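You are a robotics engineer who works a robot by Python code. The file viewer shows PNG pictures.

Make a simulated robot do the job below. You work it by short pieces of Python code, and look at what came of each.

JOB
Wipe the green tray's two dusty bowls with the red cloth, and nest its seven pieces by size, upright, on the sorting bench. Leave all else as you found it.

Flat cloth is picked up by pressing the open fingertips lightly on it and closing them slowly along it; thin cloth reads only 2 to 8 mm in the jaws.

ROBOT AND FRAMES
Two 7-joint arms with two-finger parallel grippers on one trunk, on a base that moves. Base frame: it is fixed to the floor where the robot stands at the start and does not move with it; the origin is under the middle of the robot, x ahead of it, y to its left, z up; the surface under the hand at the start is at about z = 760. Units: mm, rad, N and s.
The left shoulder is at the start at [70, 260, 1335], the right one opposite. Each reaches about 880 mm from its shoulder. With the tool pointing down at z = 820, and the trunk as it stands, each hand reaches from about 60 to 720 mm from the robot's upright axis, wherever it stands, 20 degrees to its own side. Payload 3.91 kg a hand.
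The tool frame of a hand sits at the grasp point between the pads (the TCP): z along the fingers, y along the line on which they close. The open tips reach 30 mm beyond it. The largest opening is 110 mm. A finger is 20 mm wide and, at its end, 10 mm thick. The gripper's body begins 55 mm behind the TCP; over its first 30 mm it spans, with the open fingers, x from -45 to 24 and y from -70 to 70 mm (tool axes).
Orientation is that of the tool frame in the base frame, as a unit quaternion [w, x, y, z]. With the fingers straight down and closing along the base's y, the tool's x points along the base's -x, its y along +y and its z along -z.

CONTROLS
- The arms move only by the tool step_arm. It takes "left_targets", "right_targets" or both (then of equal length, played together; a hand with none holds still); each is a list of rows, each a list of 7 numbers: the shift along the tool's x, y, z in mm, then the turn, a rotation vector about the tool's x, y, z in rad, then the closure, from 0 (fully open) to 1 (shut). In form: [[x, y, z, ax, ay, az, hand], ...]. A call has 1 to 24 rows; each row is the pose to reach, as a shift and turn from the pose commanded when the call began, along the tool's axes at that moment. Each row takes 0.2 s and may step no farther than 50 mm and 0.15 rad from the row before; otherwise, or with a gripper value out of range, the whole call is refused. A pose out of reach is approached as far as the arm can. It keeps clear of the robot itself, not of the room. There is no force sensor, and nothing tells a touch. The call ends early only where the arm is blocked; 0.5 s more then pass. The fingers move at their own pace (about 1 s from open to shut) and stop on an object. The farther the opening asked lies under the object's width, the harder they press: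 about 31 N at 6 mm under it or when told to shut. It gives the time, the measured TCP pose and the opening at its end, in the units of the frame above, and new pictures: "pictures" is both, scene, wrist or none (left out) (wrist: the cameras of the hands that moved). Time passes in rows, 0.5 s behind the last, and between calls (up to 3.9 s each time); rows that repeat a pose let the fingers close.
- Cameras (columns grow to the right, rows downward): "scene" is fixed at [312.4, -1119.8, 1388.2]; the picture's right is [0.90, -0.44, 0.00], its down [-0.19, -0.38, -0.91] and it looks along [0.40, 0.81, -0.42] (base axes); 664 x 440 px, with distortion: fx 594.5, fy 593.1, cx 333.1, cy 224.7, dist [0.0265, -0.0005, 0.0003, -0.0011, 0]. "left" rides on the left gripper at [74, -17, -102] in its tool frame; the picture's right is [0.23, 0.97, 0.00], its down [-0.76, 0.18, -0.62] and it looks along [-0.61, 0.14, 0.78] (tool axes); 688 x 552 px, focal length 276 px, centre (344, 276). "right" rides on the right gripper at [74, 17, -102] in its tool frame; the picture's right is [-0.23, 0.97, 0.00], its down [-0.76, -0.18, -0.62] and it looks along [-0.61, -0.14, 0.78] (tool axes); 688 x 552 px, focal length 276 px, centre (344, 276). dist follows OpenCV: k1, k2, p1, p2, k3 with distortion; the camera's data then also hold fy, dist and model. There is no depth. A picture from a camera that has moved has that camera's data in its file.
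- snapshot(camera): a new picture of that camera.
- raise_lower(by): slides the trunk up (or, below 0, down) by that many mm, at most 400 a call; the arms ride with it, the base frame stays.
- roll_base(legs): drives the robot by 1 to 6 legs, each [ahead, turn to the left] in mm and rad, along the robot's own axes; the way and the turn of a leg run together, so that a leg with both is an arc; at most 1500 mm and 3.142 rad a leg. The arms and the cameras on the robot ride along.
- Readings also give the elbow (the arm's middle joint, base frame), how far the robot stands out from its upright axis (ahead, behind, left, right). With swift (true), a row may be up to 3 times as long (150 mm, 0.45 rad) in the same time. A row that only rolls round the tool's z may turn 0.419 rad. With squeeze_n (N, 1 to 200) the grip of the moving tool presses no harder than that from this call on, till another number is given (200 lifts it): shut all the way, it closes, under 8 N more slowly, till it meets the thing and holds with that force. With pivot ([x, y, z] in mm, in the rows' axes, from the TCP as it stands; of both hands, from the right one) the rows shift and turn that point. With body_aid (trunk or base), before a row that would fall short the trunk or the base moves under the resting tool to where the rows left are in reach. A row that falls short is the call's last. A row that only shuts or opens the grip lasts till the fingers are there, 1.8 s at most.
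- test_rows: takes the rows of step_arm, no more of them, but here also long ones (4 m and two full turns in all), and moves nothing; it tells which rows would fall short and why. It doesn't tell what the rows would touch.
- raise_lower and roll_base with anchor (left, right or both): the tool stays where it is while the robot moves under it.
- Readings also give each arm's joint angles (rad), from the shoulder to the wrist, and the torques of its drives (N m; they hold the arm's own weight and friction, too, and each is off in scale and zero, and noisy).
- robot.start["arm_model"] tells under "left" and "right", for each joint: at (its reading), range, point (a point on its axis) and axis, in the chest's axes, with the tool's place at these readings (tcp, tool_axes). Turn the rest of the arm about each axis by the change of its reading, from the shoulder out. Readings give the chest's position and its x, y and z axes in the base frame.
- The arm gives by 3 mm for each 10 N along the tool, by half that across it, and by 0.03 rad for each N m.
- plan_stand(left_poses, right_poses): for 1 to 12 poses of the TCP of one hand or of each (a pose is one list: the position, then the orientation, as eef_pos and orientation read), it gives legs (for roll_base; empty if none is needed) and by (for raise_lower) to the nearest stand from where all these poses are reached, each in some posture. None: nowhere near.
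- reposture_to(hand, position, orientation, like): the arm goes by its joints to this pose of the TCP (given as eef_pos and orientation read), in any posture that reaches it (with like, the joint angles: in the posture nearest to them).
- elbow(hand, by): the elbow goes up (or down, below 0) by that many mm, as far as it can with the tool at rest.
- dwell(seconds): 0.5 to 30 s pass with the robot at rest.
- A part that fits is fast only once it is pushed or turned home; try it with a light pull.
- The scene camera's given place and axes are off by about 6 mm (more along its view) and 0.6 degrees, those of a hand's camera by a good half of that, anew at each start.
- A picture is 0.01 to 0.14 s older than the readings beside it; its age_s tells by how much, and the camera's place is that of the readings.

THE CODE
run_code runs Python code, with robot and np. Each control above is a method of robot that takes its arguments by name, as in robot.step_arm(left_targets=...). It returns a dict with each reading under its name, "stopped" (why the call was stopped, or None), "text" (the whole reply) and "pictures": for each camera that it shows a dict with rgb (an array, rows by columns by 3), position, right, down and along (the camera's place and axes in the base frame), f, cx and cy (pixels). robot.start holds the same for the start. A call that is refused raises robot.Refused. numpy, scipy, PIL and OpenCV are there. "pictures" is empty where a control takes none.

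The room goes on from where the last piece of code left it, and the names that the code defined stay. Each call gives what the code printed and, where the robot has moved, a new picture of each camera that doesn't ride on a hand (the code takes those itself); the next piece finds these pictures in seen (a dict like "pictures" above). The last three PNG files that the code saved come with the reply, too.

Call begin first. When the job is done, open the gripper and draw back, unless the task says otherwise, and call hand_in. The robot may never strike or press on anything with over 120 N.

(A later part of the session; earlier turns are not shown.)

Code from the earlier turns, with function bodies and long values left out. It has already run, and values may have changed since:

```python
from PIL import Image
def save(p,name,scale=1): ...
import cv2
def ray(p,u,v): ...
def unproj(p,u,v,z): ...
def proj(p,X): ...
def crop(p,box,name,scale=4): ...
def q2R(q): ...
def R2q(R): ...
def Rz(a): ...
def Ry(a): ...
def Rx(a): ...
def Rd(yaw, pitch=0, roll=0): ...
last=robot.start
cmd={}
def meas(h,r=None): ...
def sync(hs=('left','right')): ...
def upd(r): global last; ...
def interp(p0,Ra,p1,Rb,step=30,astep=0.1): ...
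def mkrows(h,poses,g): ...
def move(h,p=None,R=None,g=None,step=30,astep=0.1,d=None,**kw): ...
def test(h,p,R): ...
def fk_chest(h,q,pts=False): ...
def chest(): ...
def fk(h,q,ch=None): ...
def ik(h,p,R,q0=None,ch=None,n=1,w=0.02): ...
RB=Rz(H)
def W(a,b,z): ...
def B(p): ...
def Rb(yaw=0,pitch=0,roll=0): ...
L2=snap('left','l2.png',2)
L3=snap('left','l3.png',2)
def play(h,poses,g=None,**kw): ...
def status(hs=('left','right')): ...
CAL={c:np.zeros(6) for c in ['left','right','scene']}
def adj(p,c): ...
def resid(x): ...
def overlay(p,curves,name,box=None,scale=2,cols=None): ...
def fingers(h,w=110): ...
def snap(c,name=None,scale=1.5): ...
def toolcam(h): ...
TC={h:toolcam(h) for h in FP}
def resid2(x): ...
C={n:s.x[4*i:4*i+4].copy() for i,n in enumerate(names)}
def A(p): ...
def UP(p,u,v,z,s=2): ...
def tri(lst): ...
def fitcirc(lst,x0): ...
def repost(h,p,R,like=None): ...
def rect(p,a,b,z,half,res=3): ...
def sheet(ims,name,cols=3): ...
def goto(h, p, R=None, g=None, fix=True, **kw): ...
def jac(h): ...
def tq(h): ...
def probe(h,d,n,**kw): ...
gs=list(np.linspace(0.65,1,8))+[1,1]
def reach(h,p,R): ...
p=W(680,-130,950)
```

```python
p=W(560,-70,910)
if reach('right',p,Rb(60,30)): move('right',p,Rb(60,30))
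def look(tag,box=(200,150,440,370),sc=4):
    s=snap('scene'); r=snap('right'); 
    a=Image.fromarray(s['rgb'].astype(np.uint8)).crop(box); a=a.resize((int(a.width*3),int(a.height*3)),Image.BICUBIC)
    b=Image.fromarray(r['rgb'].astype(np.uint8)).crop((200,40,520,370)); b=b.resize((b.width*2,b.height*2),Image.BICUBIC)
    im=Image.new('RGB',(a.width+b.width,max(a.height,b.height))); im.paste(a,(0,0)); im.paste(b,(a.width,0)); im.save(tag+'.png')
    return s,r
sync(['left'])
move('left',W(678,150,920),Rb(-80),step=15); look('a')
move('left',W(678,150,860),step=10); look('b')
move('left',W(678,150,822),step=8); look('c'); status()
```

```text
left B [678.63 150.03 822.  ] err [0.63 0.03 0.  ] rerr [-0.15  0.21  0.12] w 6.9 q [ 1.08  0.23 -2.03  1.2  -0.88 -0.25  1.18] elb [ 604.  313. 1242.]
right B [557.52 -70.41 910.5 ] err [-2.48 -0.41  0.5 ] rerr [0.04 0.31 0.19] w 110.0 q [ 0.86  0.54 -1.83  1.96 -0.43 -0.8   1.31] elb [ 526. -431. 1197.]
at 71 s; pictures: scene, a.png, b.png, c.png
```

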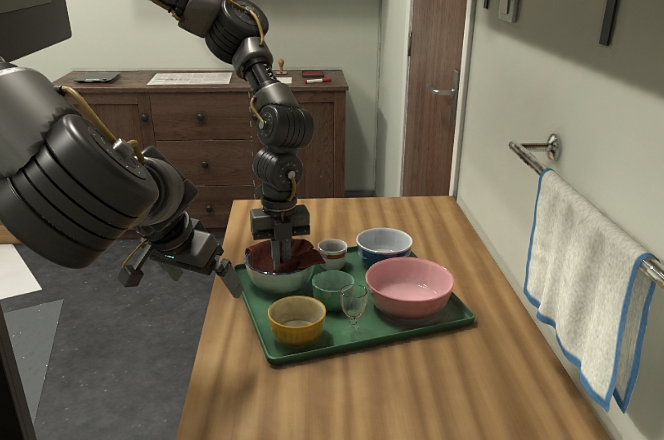

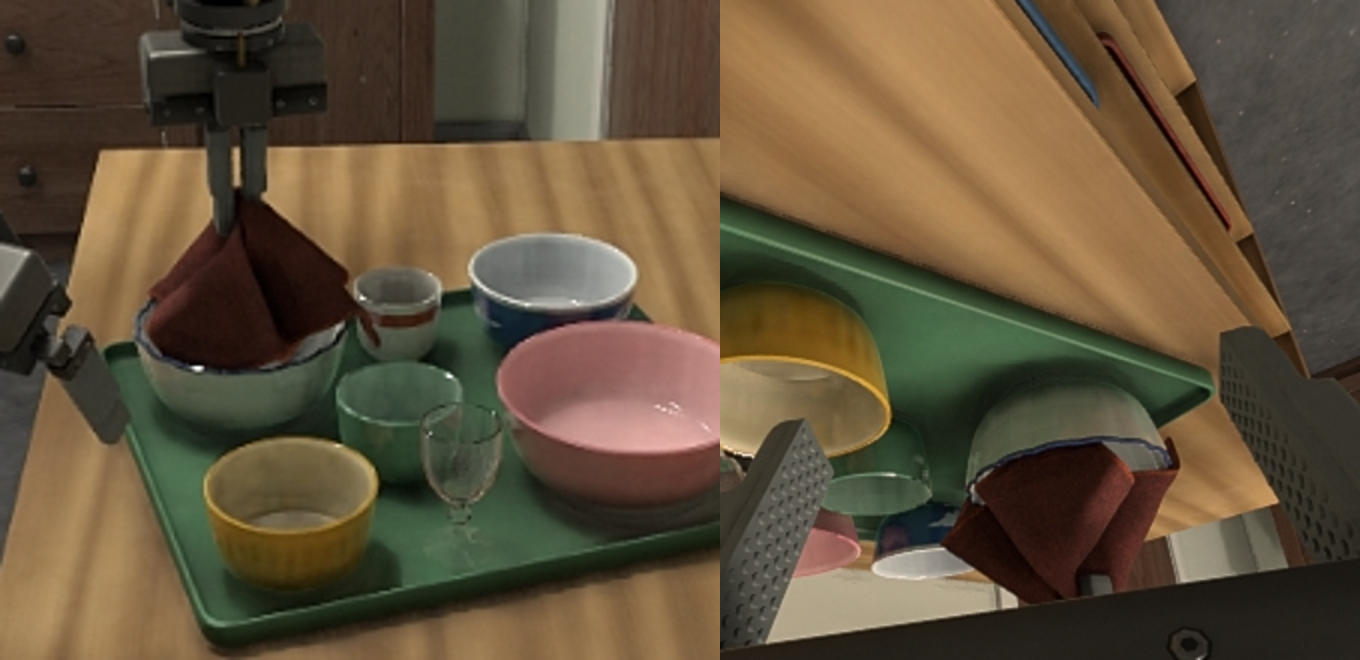

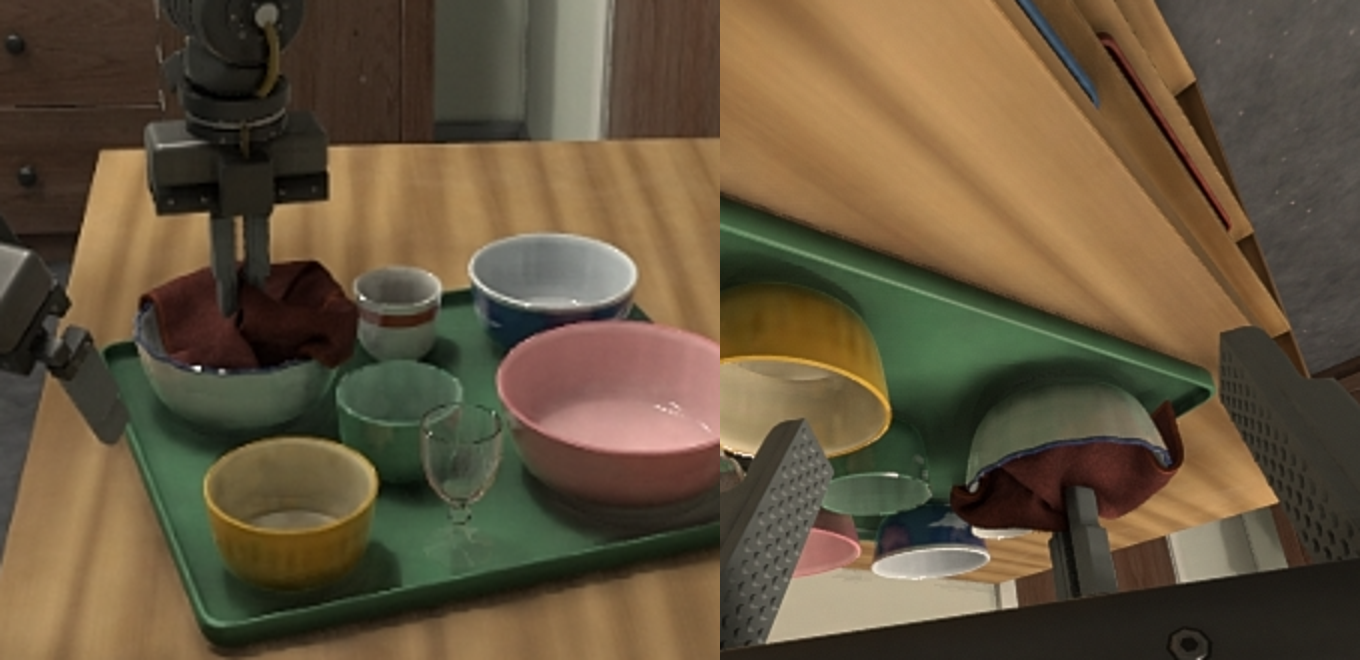

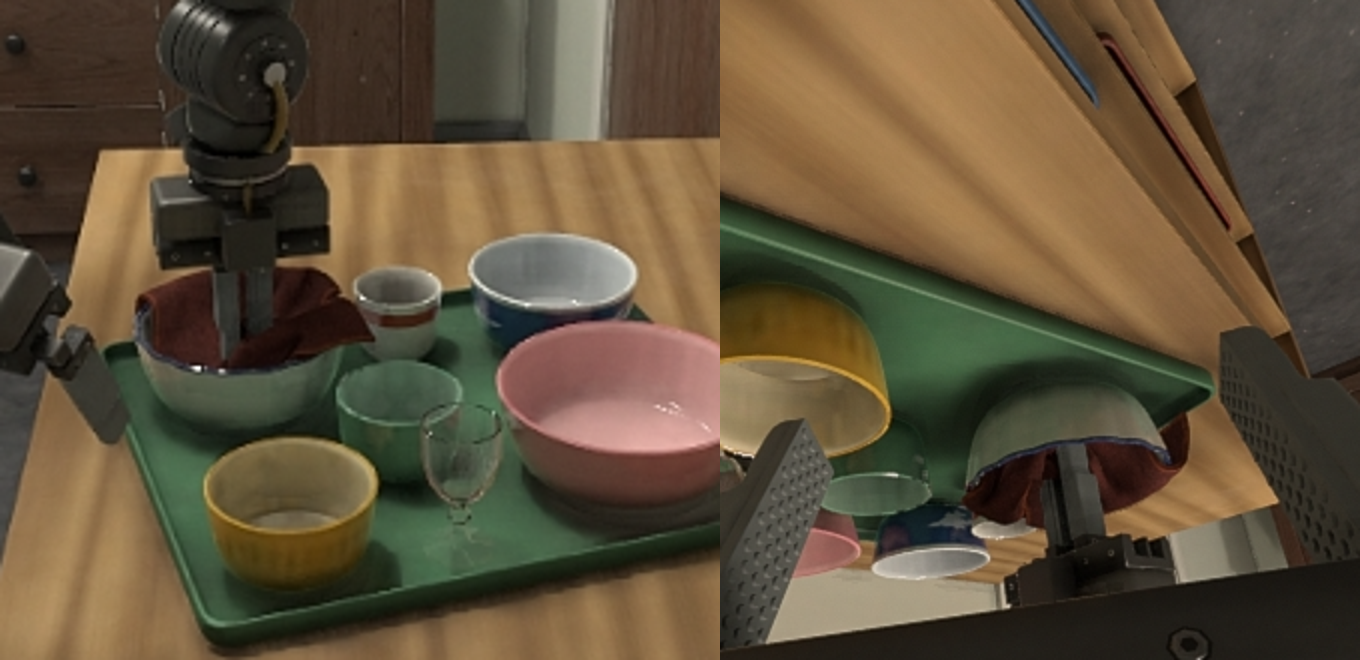

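```python
def probe(h,d,n,fstop=5,dev=None,verbose=True,**kw):
    J=jac(h); T=[]; E=[]
    for k in range(n):
        move(h,d=d,**kw); t=tq(h); e=B(meas(h)[0]-cmd[h][0])
        t0=np.mean(T[:3],0) if T else t
        F=np.linalg.lstsq(J[:3].T,t-t0,rcond=None)[0]; T.append(t); E.append(e)
        if verbose: print('cmd',B(cmd[h][0]),'err',e,'F',B(F).round(1),'tq',t)
        if k>=2 and -F[2]>fstop: break
    return np.mean(T[:3],0)
t0=probe('left',[0,0,-2],12,fstop=5)
snap('left','l1.png')
```

```text
cmd [678. 150. 820.] err [-0.07 -1.44  0.1 ] F [0. 0. 0.] tq [15.26 -0.42  7.07  2.96  0.09  0.02  0.03]
cmd [678. 150. 818.] err [-0.38 -0.17 -0.6 ] F [ 2.8 -1.1 -4.3] tq [15.35 -1.09  6.93  1.6   0.15  0.14 -0.07]
cmd [678. 150. 816.] err [ 0.48 -0.68 -0.4 ] F [-0.  -0.8 -0.8] tq [14.9  -1.26  7.25  2.35  0.06  0.07 -0.06]
cmd [678. 150. 814.] err [ 0.42  0.27 -0.8 ] F [-0.5  0.2  0.2] tq [14.98 -0.97  6.74  2.44 -0.07  0.02 -0.07]
cmd [678. 150. 812.] err [-1.22 -1.27  0.4 ] F [ 1.   0.4 -1.4] tq [15.34 -0.76  6.66  1.55 -0.1   0.08 -0.1 ]
cmd [678. 150. 810.] err [ 1.42 -1.91  0.  ] F [ 0.6  0.1 -3. ] tq [14.6  -1.15  5.94  1.78  0.    0.12 -0.05]
cmd [678. 150. 808.] err [ 0.89 -0.62  0.9 ] F [ 0.9 -0.8 -6.3] tq [13.28 -1.36  6.06  1.71  0.12  0.13 -0.07]
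at 75 s; pictures: scene, l1.png
```

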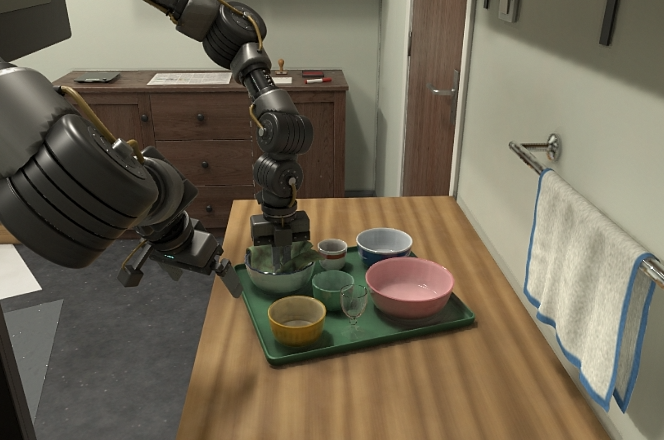

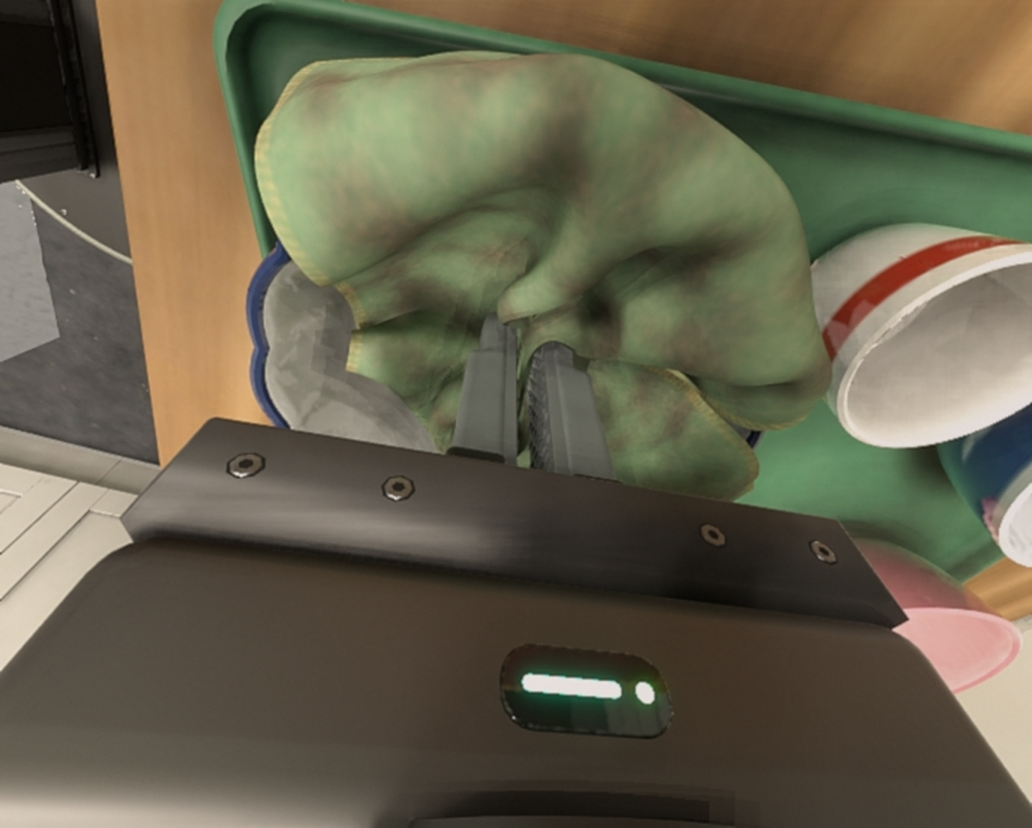

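```python
def dB(a,b,z): return RB@np.array([a,b,z],float)
def Fest(h,t0):
    return B(np.linalg.lstsq(jac(h)[:3].T,tq(h)-t0,rcond=None)[0]).round(1)
s0,r0=look('a')
move('left',d=dB(-15,0,0),step=4); status(['left']); print(Fest('left',t0))
s1,r1=look('b')
```

```text
left B [664.88 148.5  809.2 ] err [ 1.88 -1.5   1.2 ] rerr [ 0.05 -0.16  0.21] w 7.0 q [ 1.05  0.23 -2.03  1.21 -0.86 -0.28  1.18] elb [ 599.  316. 1226.]
[-1.8 -0.3 -4.4]
at 76 s; pictures: scene, a.png, b.png
```

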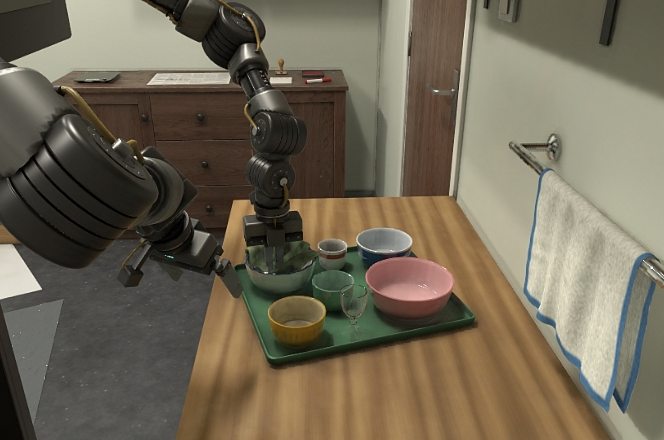

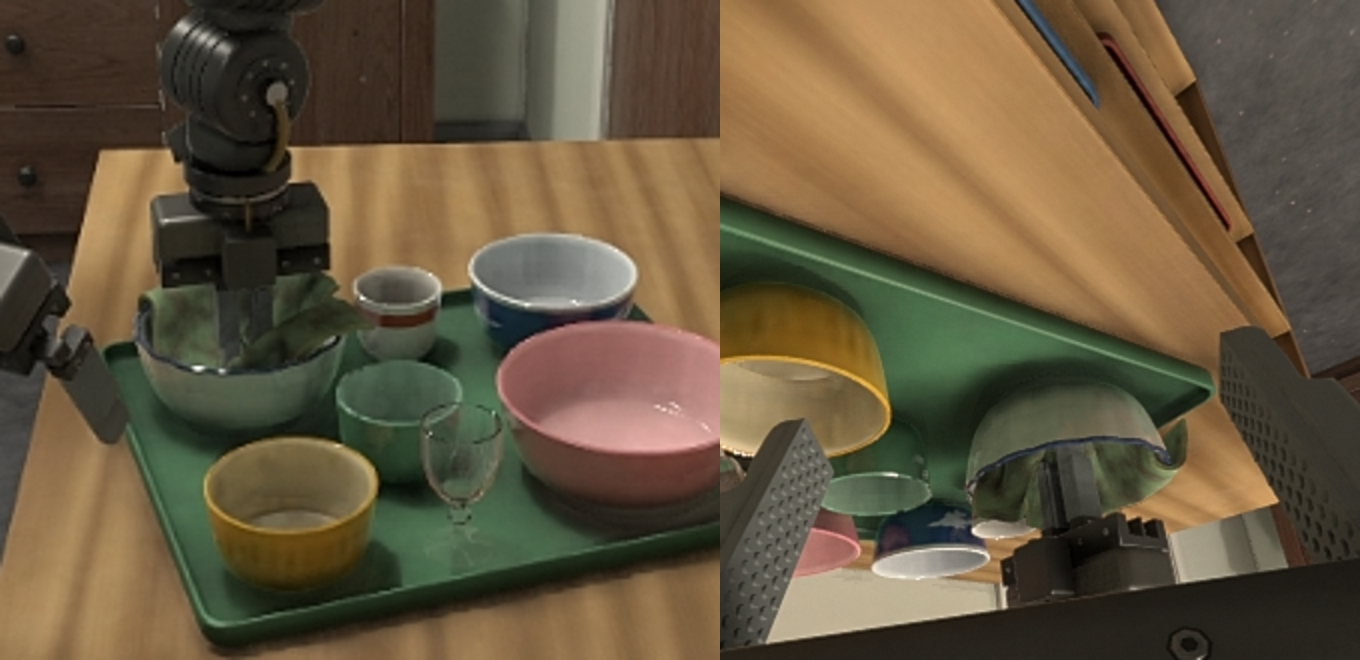

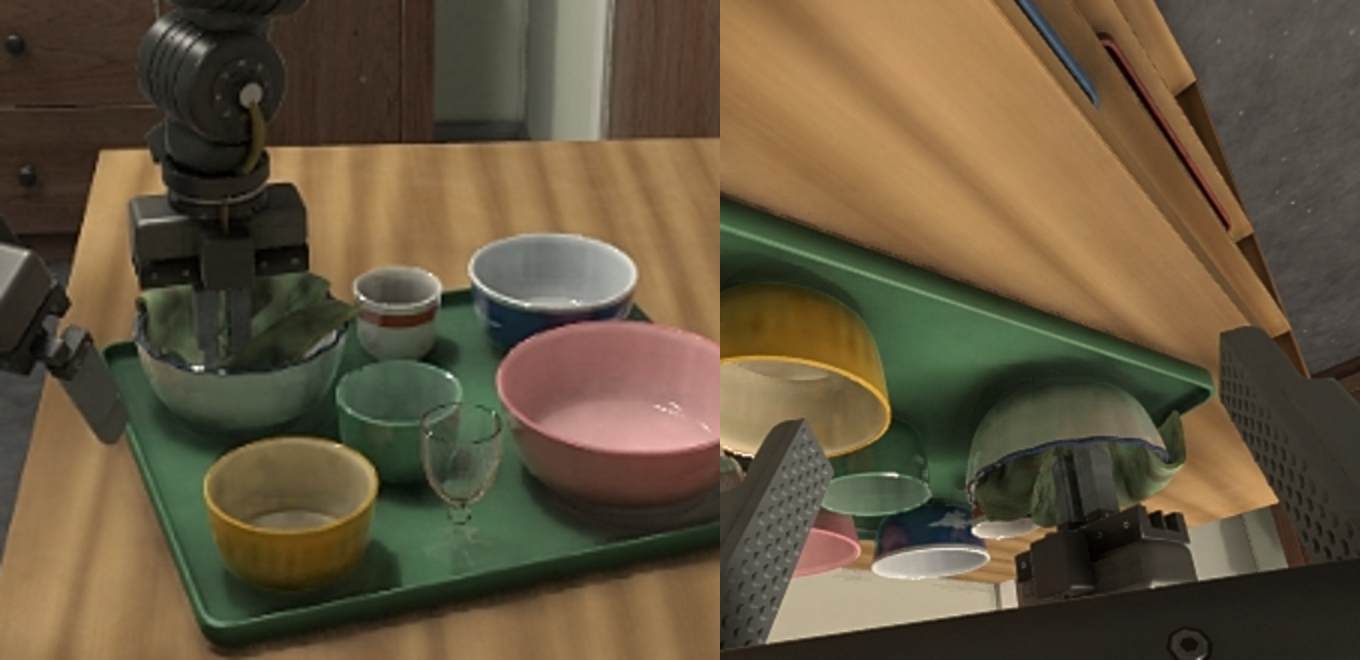

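```python
def spiral(h,c,r0,r1,z0,z1,th0,turns,ds=7,R=None):
    R=cmd[h][1] if R is None else R
    n=max(4,int(np.ceil(abs(turns)*2*np.pi*max(r0,r1)/ds))); out=[]
    for k in range(1,n+1):
        t=k/n; th=np.radians(th0)+2*np.pi*turns*t; r=r0+(r1-r0)*t
        out.append((W(c[0]+r*np.cos(th),c[1]+r*np.sin(th),z0+(z1-z0)*t),R))
    return out
def rimtrack(s,n,ref=None):
    pass
cw=C['white'][:2]
play('left',spiral('left',cw,15,15,808,808,180,1,ds=6)); status(['left']); print(Fest('left',t0))
play('left',spiral('left',cw,15,24,808,808,180,1,ds=7)); status(['left']); print(Fest('left',t0))
s1,r1=look('a')
for k in range(4):
    play('left',spiral('left',cw,24,24,808,808,180+90*k,.25,ds=7)); print(B(meas('left')[0]-cmd['left'][0]),Fest('left',t0))
s1,r1=look('b'); snap('left','l1.png')
```

```text
left B [663.38 150.05 809.2 ] err [0.39 0.48 1.2 ] rerr [0.   0.   0.21] w 6.9 q [ 1.06  0.23 -2.04  1.21 -0.85 -0.28  1.18] elb [ 596.  317. 1230.]
[ 0.9 -1.4 -4.2]
left B [655.93 148.72 809.5 ] err [ 1.93 -0.85  1.5 ] rerr [0.   0.   0.21] w 6.9 q [ 1.05  0.24 -2.03  1.25 -0.86 -0.3   1.2 ] elb [ 597.  318. 1229.]
[-2.6 -0.7 -1.9]
[-0.71 -0.19  1.1 ] [ 1.2 -2.1 -4.4]
[-0.15 -2.66  0.9 ] [ 3.8  1.9 -5.9]
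[ 3.52 -1.6   0.7 ] [-1.3  2.3 -0.2]
[ 0.04 -0.98  1.9 ] [-1.7 -1.3 -0.4]
at 91 s; pictures: scene, a.png, b.png, l1.png
```

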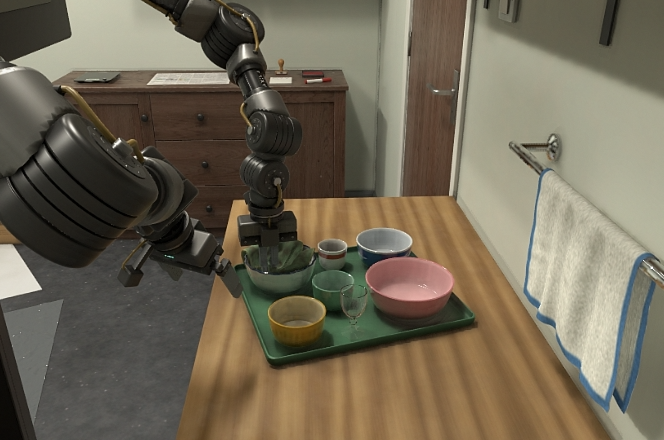

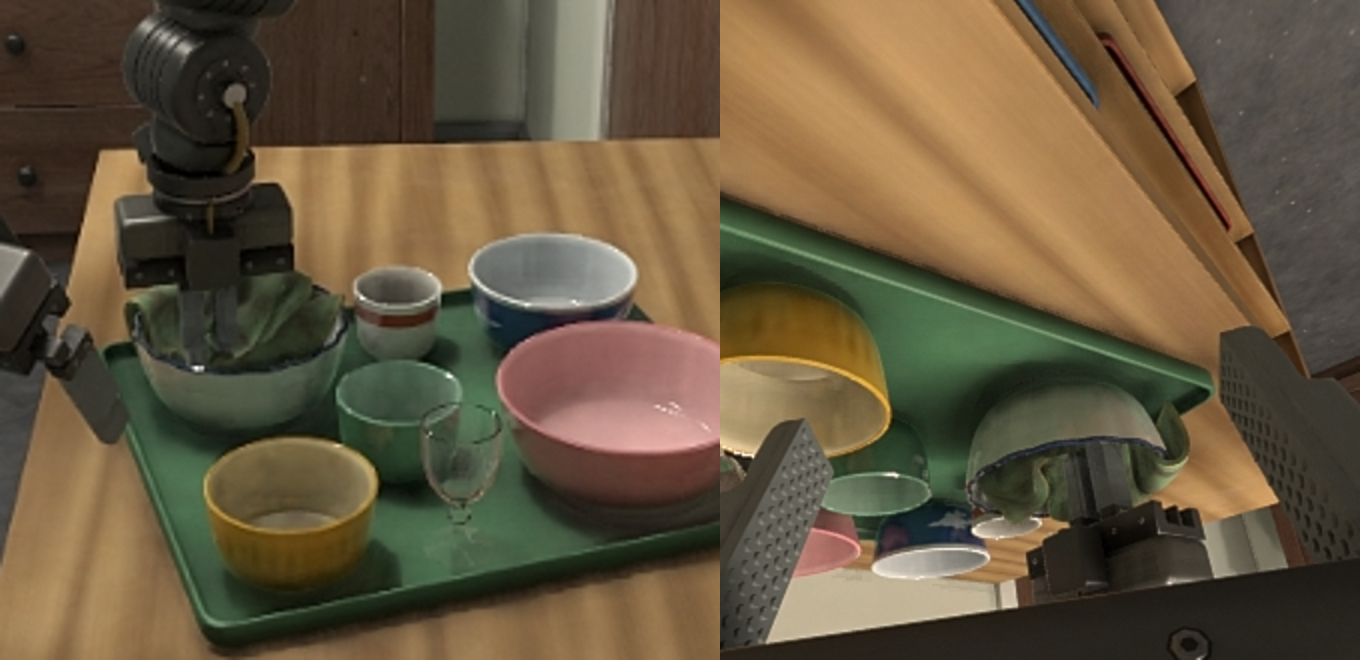

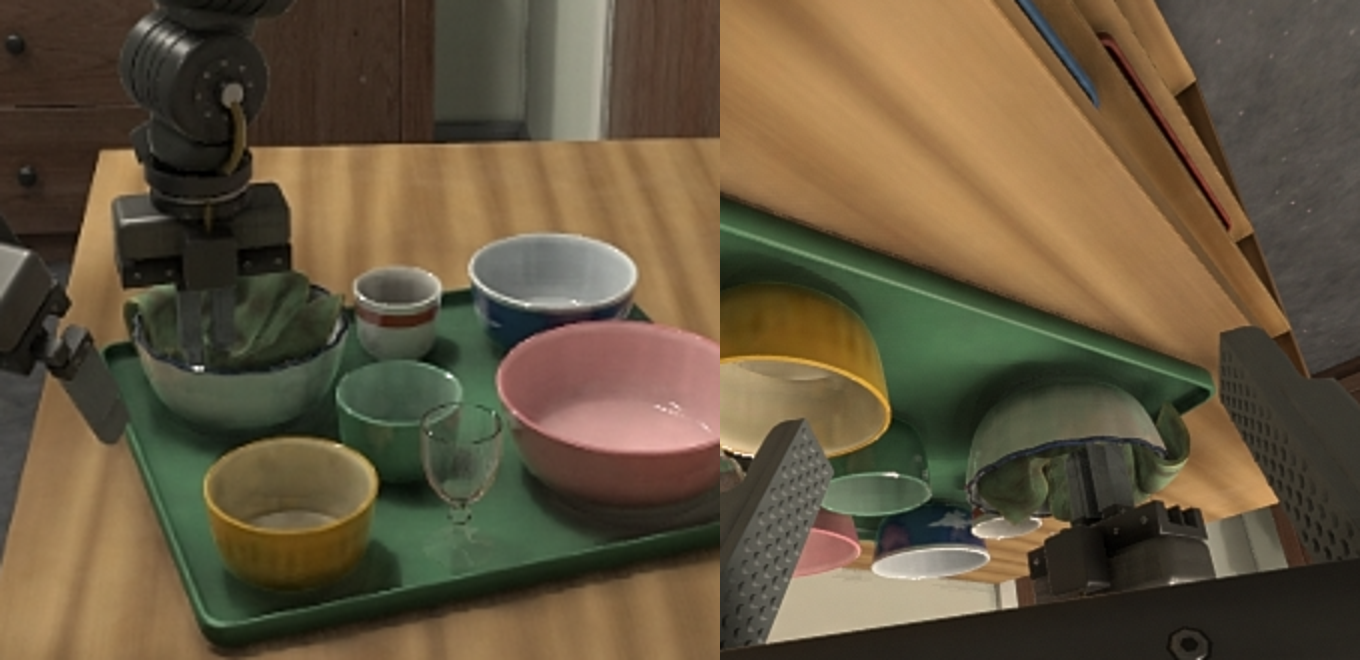

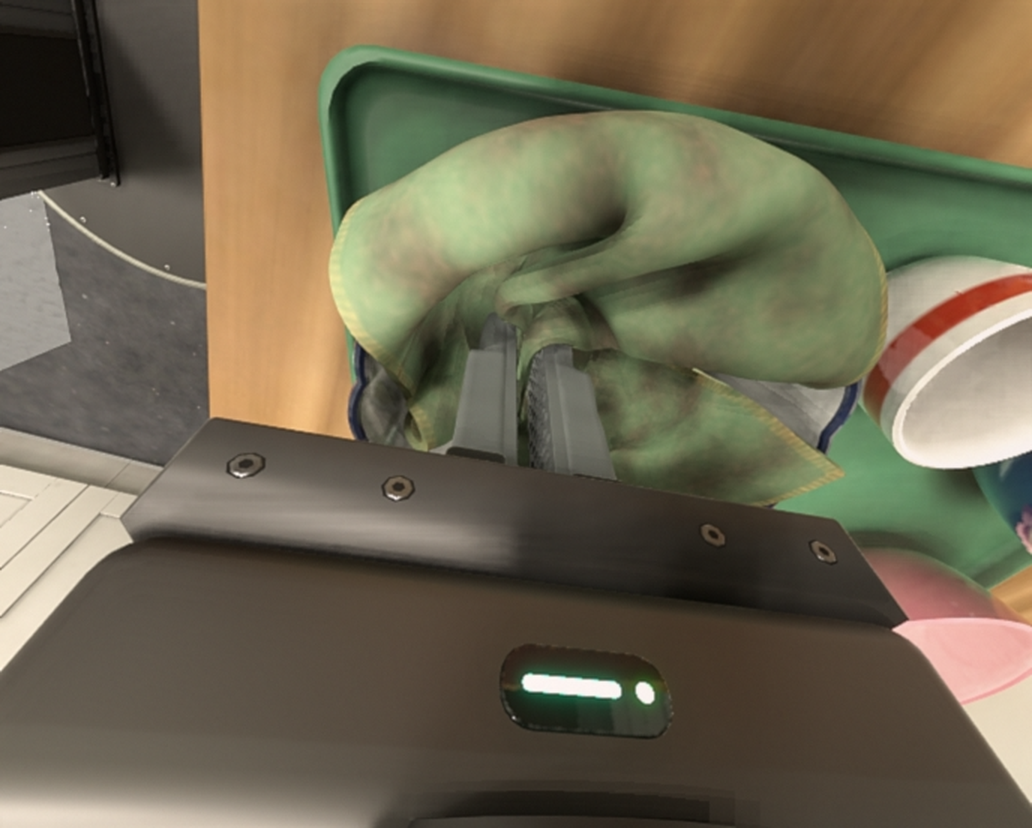

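```python
play('left',spiral('left',cw,24,31,808,808.5,180,1,ds=8)); print(B(meas('left')[0]-cmd['left'][0]),Fest('left',t0))
for k in range(4):
    play('left',spiral('left',cw,31,31,808.5,808.5,180+90*k,.25,ds=8)); print(B(meas('left')[0]-cmd['left'][0]),Fest('left',t0))
s1,r1=look('a')
play('left',spiral('left',cw,31,0,808.5,807.5,180,-3,ds=10)); print(B(meas('left')[0]-cmd['left'][0]),Fest('left',t0))
move('left',W(678,150,880),step=10); move('left',W(678,150,1005),step=20)
s1,r1=look('b'); status()
```

```text
[ 1.86  0.58 -0.6 ] [-2.7 -0.3  2.7]
[-0.32  0.05  0.6 ] [ 1.6 -3.  -4.3]
[-0.56 -2.12  1.7 ] [ 5.   0.8 -7.9]
[ 2.69 -2.35  1.8 ] [-2.1  3.   1.2]
[ 2.13 -0.07  1.6 ] [-3.5 -0.9 -0.8]
[ 0.59 -1.28  1.4 ] [ 0.5 -0.  -2.7]
left B [ 677.78  150.76 1005.5 ] err [-0.22  0.76  0.5 ] rerr [-0.26  0.01  0.12] w 6.9 q [ 1.4   0.37 -1.87  1.74 -1.23 -0.22  1.54] elb [ 635.  365. 1351.]
right B [556.66 -68.06 909.8 ] err [-3.34  1.94 -0.2 ] rerr [0.04 0.31 0.19] w 110.0 q [ 0.86  0.54 -1.83  1.97 -0.43 -0.8   1.31] elb [ 530. -431. 1196.]
at 121 s; pictures: scene, a.png, b.png
```

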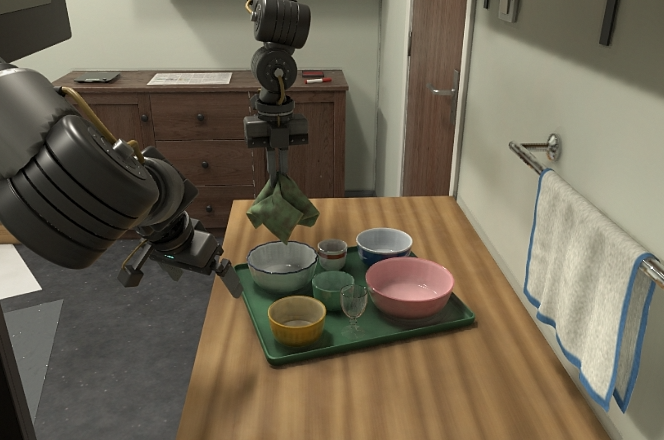

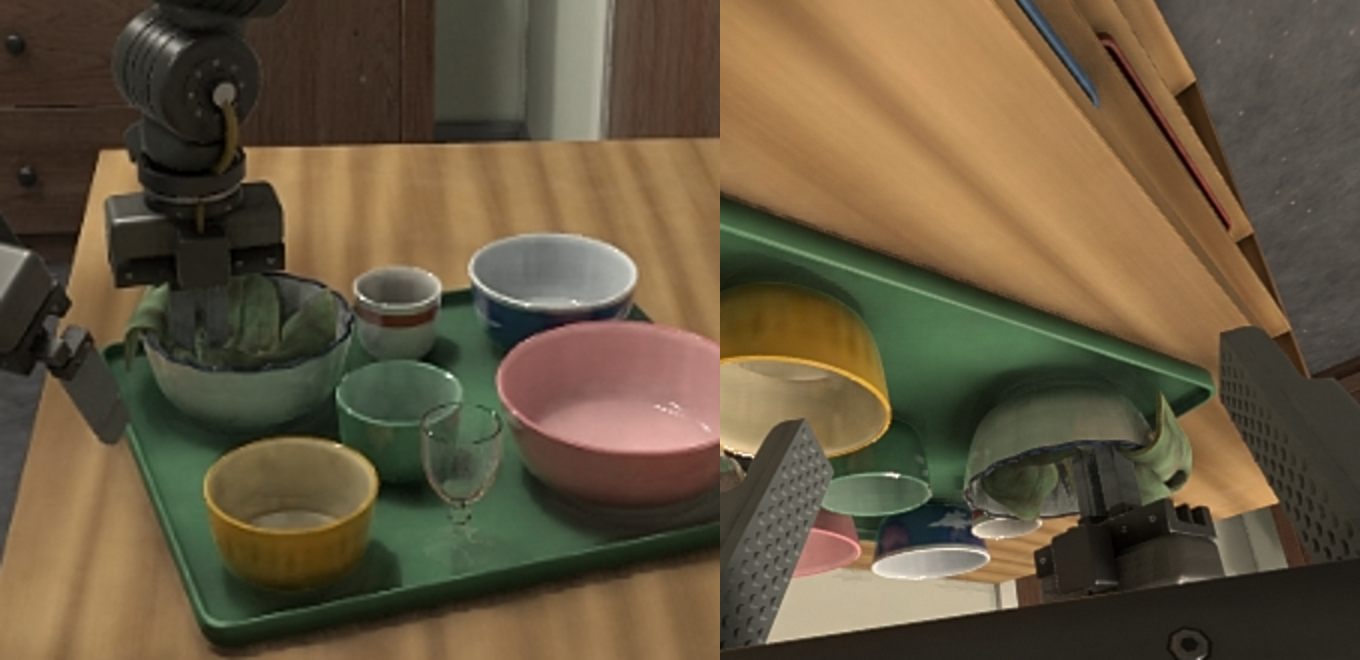

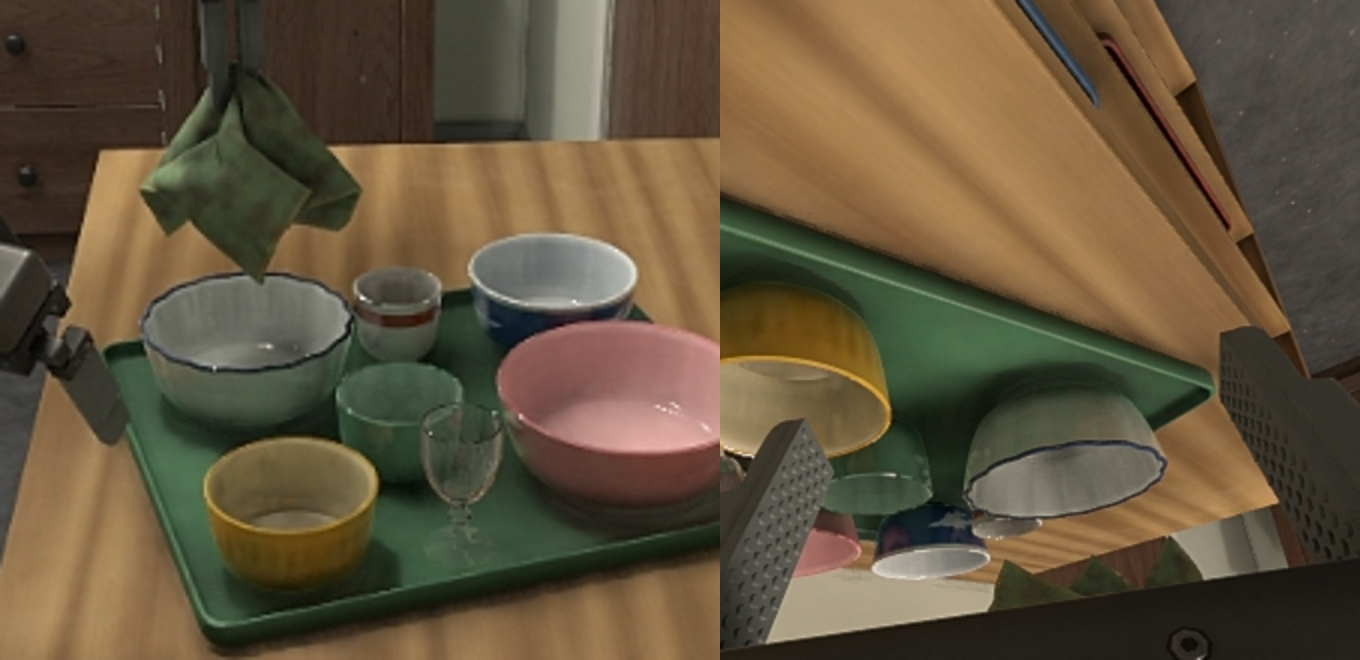

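```python
move('left',W(700,420,1005),step=25)
p=W(670,110,920)
if reach('right',p,Rb(70,0)):
    move('right',W(600,-20,930),Rb(65,15)); move('right',p,Rb(70,0))
status()
Q4=snap('right','r1.png',2)
sheet([rect(L2,678,150,769,75,4),rect(Q4,682,150,769,75,4)],'a.png',2)
```

```text
left B [ 699.65  418.7  1002.7 ] err [-0.35 -1.3  -2.3 ] rerr [-0.2   0.11  0.12] w 6.9 q [ 1.46  0.91 -1.98  1.6  -1.07 -0.08  0.87] elb [ 533.  537. 1384.]
right B [663.56 109.8  920.9 ] err [-6.44 -0.2   0.9 ] rerr [-0.01  0.32  0.2 ] w 110.0 q [ 1.13 -0.39 -1.84  0.75 -1.21 -0.2   1.5 ] elb [ 579.  -91. 1272.]
at 129 s; pictures: scene, r1.png, a.png
```

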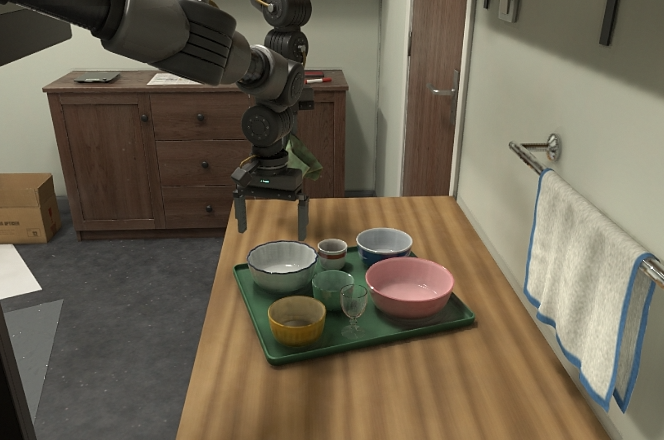

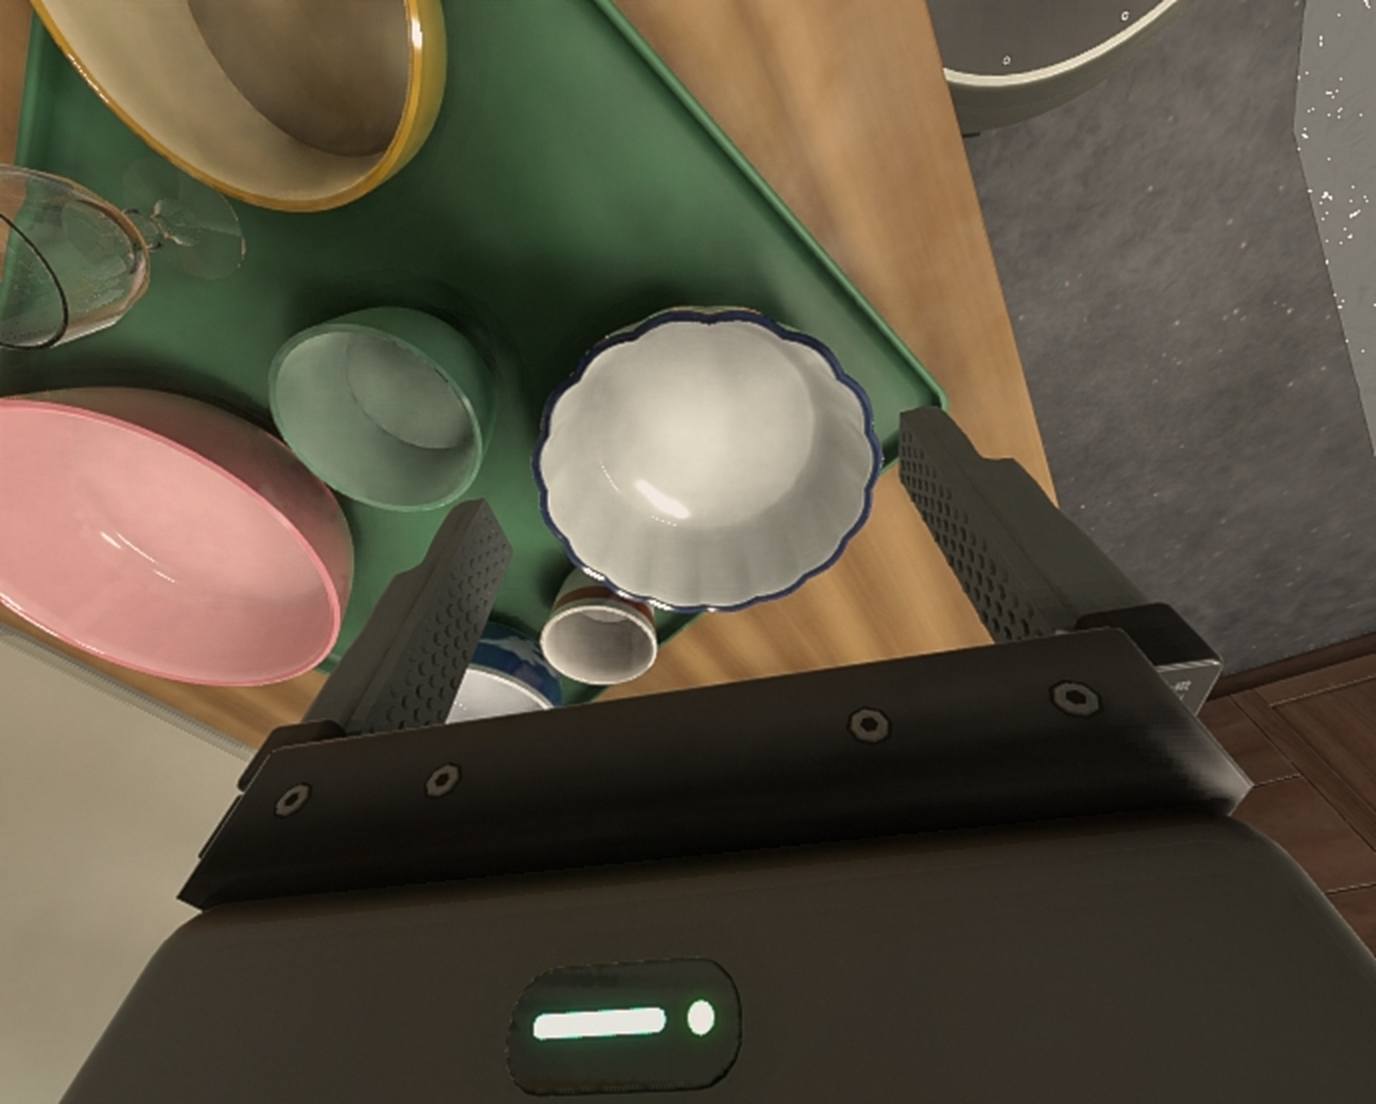

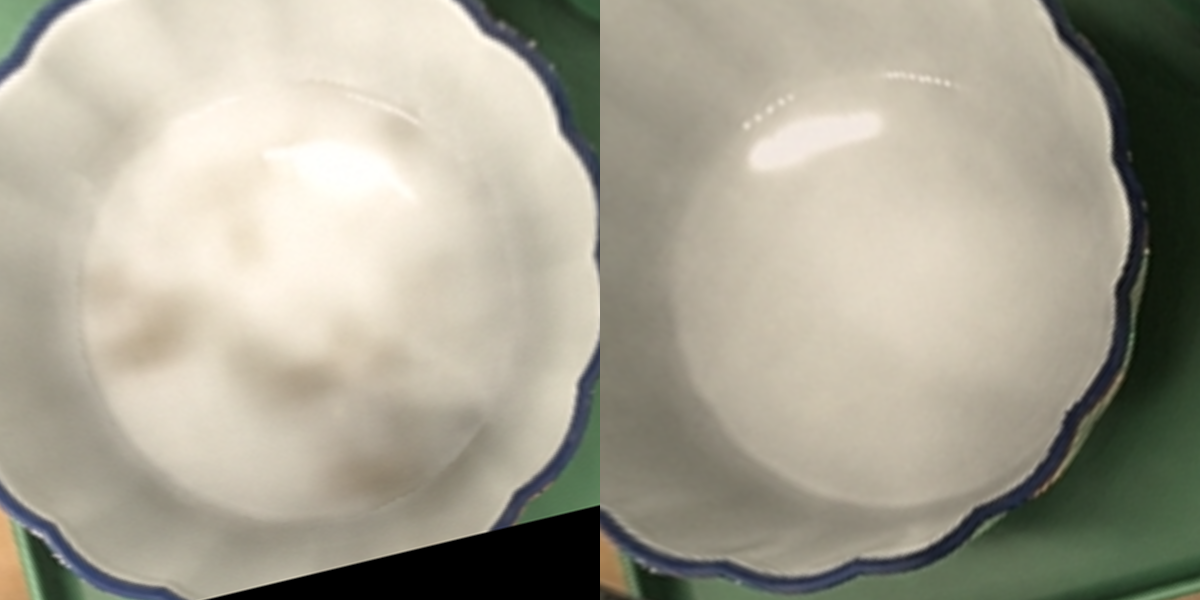

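```python
def toolpt(h,u,v,x=10):
    pp=adj(TC[h],CAL[h]); d=ray(pp,u,v); o=pp['position']; return o+d*(x-o[0])/d[0]
for u,v in [(960,140),(995,129),(1020,135),(1068,200),(1088,209),(1120,208),(1140,222),(1185,295),(1289,400)]:
    print(toolpt('right',130+u/3,160+v/3))
def chroma(im,gain=12):
    f=cv2.GaussianBlur(im.astype(np.float32),(0,0),3); c=(f[...,0]-f[...,2])/(f.sum(2)/3+1); n=im.shape[0]
    m=np.median(c[n//3:2*n//3,n//3:2*n//3]); g=np.clip(128+(c-m)*gain*128,0,255).astype(np.uint8); return np.dstack([g]*3)
a=rect(L3,678,150,769,75,4); b=rect(Q4,684,150,769,75,4)
sheet([chroma(a),chroma(b)],'a.png',2)
for yaw in (-60,-90,-120):
    print(yaw,test('left',W(709,-45,1000),Rb(yaw))[:150])
```

```text
[10.   54.72 28.55]
[10.   60.58 29.82]
[10.   63.21 26.17]
[10.   62.39  5.15]
[10.   63.77  2.05]
[10.   67.34  0.86]
[10.   68.08 -3.15]
[ 10.    65.92 -18.98]
[ 10.    66.68 -37.12]
-60 left hand would fall short: row 1 (row 1: the arm would meet the other arm; short by 239.0 mm and 0.175 rad; another posture of the arm reaches the la
-90 left hand would fall short: row 1 (row 1: the arm would meet the other arm; short by 234.0 mm and 0.087 rad; another posture of the arm reaches the la
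-120 left hand would fall short: row 1 (row 1: the arm would meet the other arm; short by 237.0 mm and 0.349 rad; another posture of the arm reaches the la
at 132 s; pictures: scene, a.png
```

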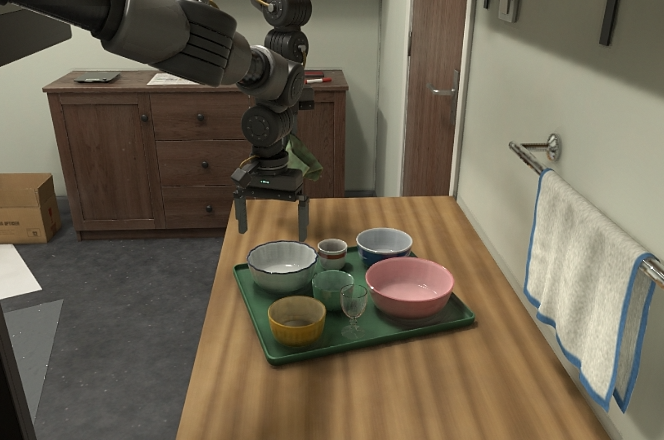

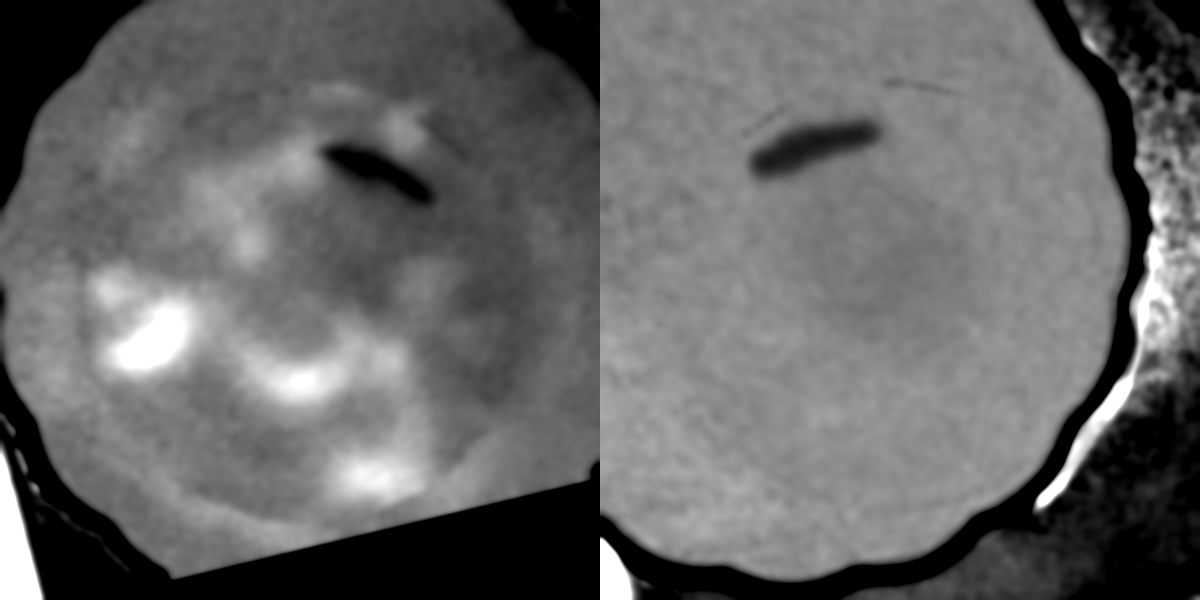

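```python
def circ(a,b,z,r,n=90):
    t=np.linspace(0,2*np.pi,n+1); return np.stack([a+r*np.cos(t),b+r*np.sin(t),np.full(n+1,z)],1)@RB.T
from scipy.ndimage import map_coordinates
from scipy.optimize import minimize
def edge_score(p,a,b,z,r,img=None,dr=0.8):
    pp=p['_A'] if '_A' in p else A(p)
    if '_f' not in p: p['_f']=cv2.GaussianBlur(np.log(np.asarray(p['rgb']).astype(np.float32)+25),(0,0),0.8)
    f=p['_f']; u0=proj(pp,circ(a,b,z,r-dr,180)); u1=proj(pp,circ(a,b,z,r+dr,180))
    g=np.stack([map_coordinates(f[...,c],[u1[:,1],u1[:,0]],order=1,mode='nearest')-map_coordinates(f[...,c],[u0[:,1],u0[:,0]],order=1,mode='nearest') for c in range(3)],1)
    return np.mean(np.sqrt(np.linalg.norm(g,axis=1)))
def locate(p,c,rng=8,free=False):
    p['_A']=A(p); a,b,z,r=c; best=max((edge_score(p,a+i,b+j,z,r),a+i,b+j) for i in np.arange(-rng,rng+.1,1) for j in np.arange(-rng,rng+.1,1))
    o=minimize(lambda x:-edge_score(p,x[0],x[1],z,r),best[1:],method='Nelder-Mead',options=dict(initial_simplex=np.array(best[1:])+np.array([[0,0],[.7,0],[0,.7]]),xatol=.05,fatol=1e-5))
    return np.array([*o.x,z,r])
def show(p,cs,name,scale=3,pad=30,extra=[]):
    cur=[circ(*c) for c in cs]; uv=np.concatenate([proj(A(p),c) for c in cur]); h,w=p['rgb'].shape[:2]
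    box=(int(max(0,uv[:,0].min()-pad)),int(max(0,uv[:,1].min()-pad)),int(min(w,uv[:,0].max()+pad)),int(min(h,uv[:,1].max()+pad)))
    return overlay(A(p),cur+extra,name,box,scale)
def G(w): return float(np.clip(1-w/110,0,1))
sync(['right'])
move('right',W(709,-45,900),Rb(20),g=G(60)); status(['right'])
Q5=snap('right','r1.png')
c=locate(Q5,C['yellow']); print(c,C['yellow']); show(Q5,[c],'a.png',4)
```

```text
right B [711.45 -47.27 899.  ] err [ 2.45 -2.27 -1.  ] rerr [ 0.06 -0.47 -0.22] w 59.7 q [ 1.06  0.03 -1.61  1.04 -1.25 -0.41  2.17] elb [ 604. -245. 1240.]
[708.89 -42.   814.37  50.36] [709.35 -45.39 814.37  50.36]
at 134 s; pictures: scene, r1.png, a.png
```

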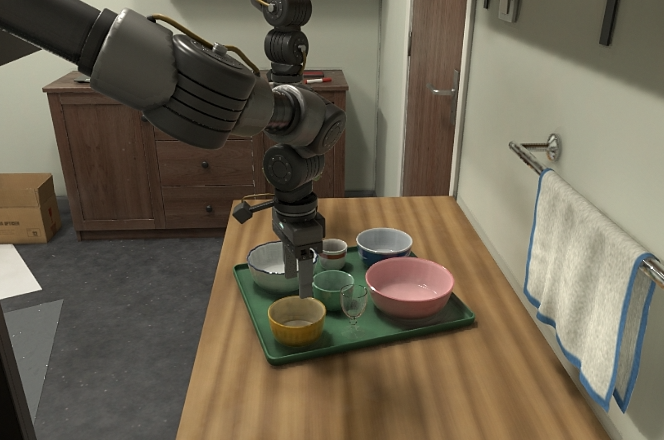

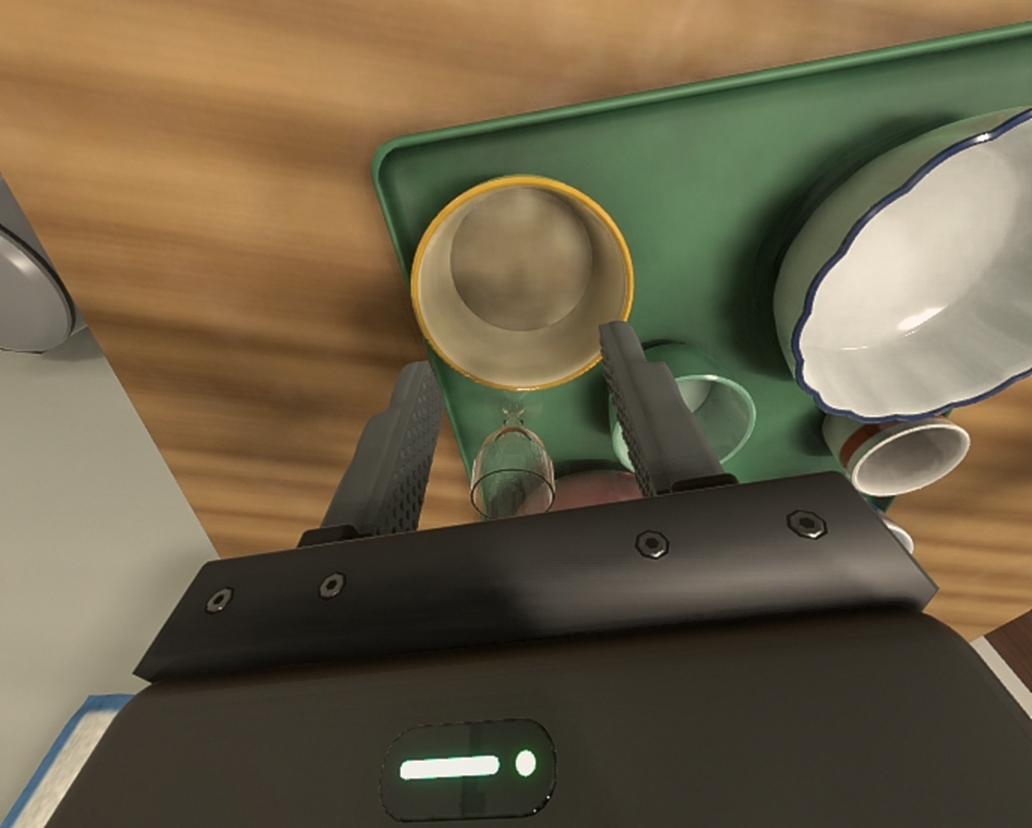

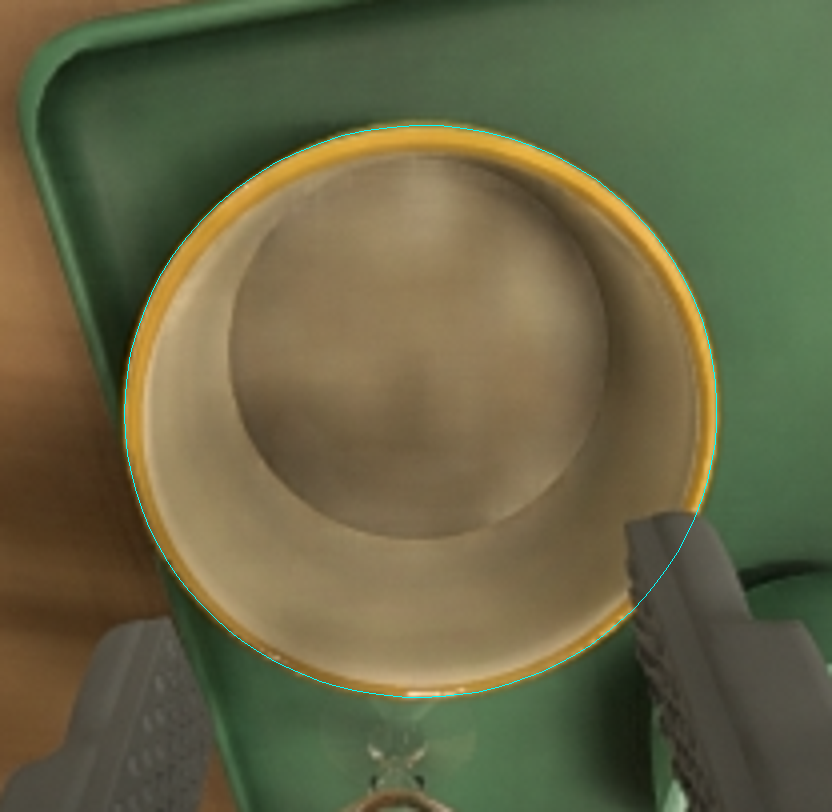

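```python
def anchor(h,p):
    # take the TCP place implied by this picture as the commanded one
    M=np.stack([p['right'],p['down'],p['along']],1); Mt=np.stack([TC[h]['right'],TC[h]['down'],TC[h]['along']],1)
    R=M@np.linalg.inv(Mt); U,_,Vt=np.linalg.svd(R); R=U@Vt
    t=np.array(p['position'])-R@TC[h]['position']
    print('  anchor',B(t),'cmd was',B(cmd[h][0]))
    cmd[h]=(t,cmd[h][1])
anchor('right',Q5)
move('right',W(c[0],c[1],870),step=15); move('right',W(c[0],c[1],822),step=10); status(['right'])
snap('right','r1.png')
for w in (64,68,72,76):
    move('right',g=G(w)); print(w,last['right_gripper_width'])
snap('right','r2.png')
```

```text
anchor [710.11 -43.77 899.07] cmd was [709. -45. 900.]
right B [709.94 -44.65 821.4 ] err [ 1.05 -2.65 -0.6 ] rerr [-0.02 -0.26 -0.11] w 59.7 q [ 0.95 -0.08 -1.69  0.69 -1.04 -0.34  1.93] elb [ 580. -203. 1205.]
64 62.7
68 64.4
72 66.2
76 68.1
at 151 s; pictures: scene, r1.png, r2.png
```

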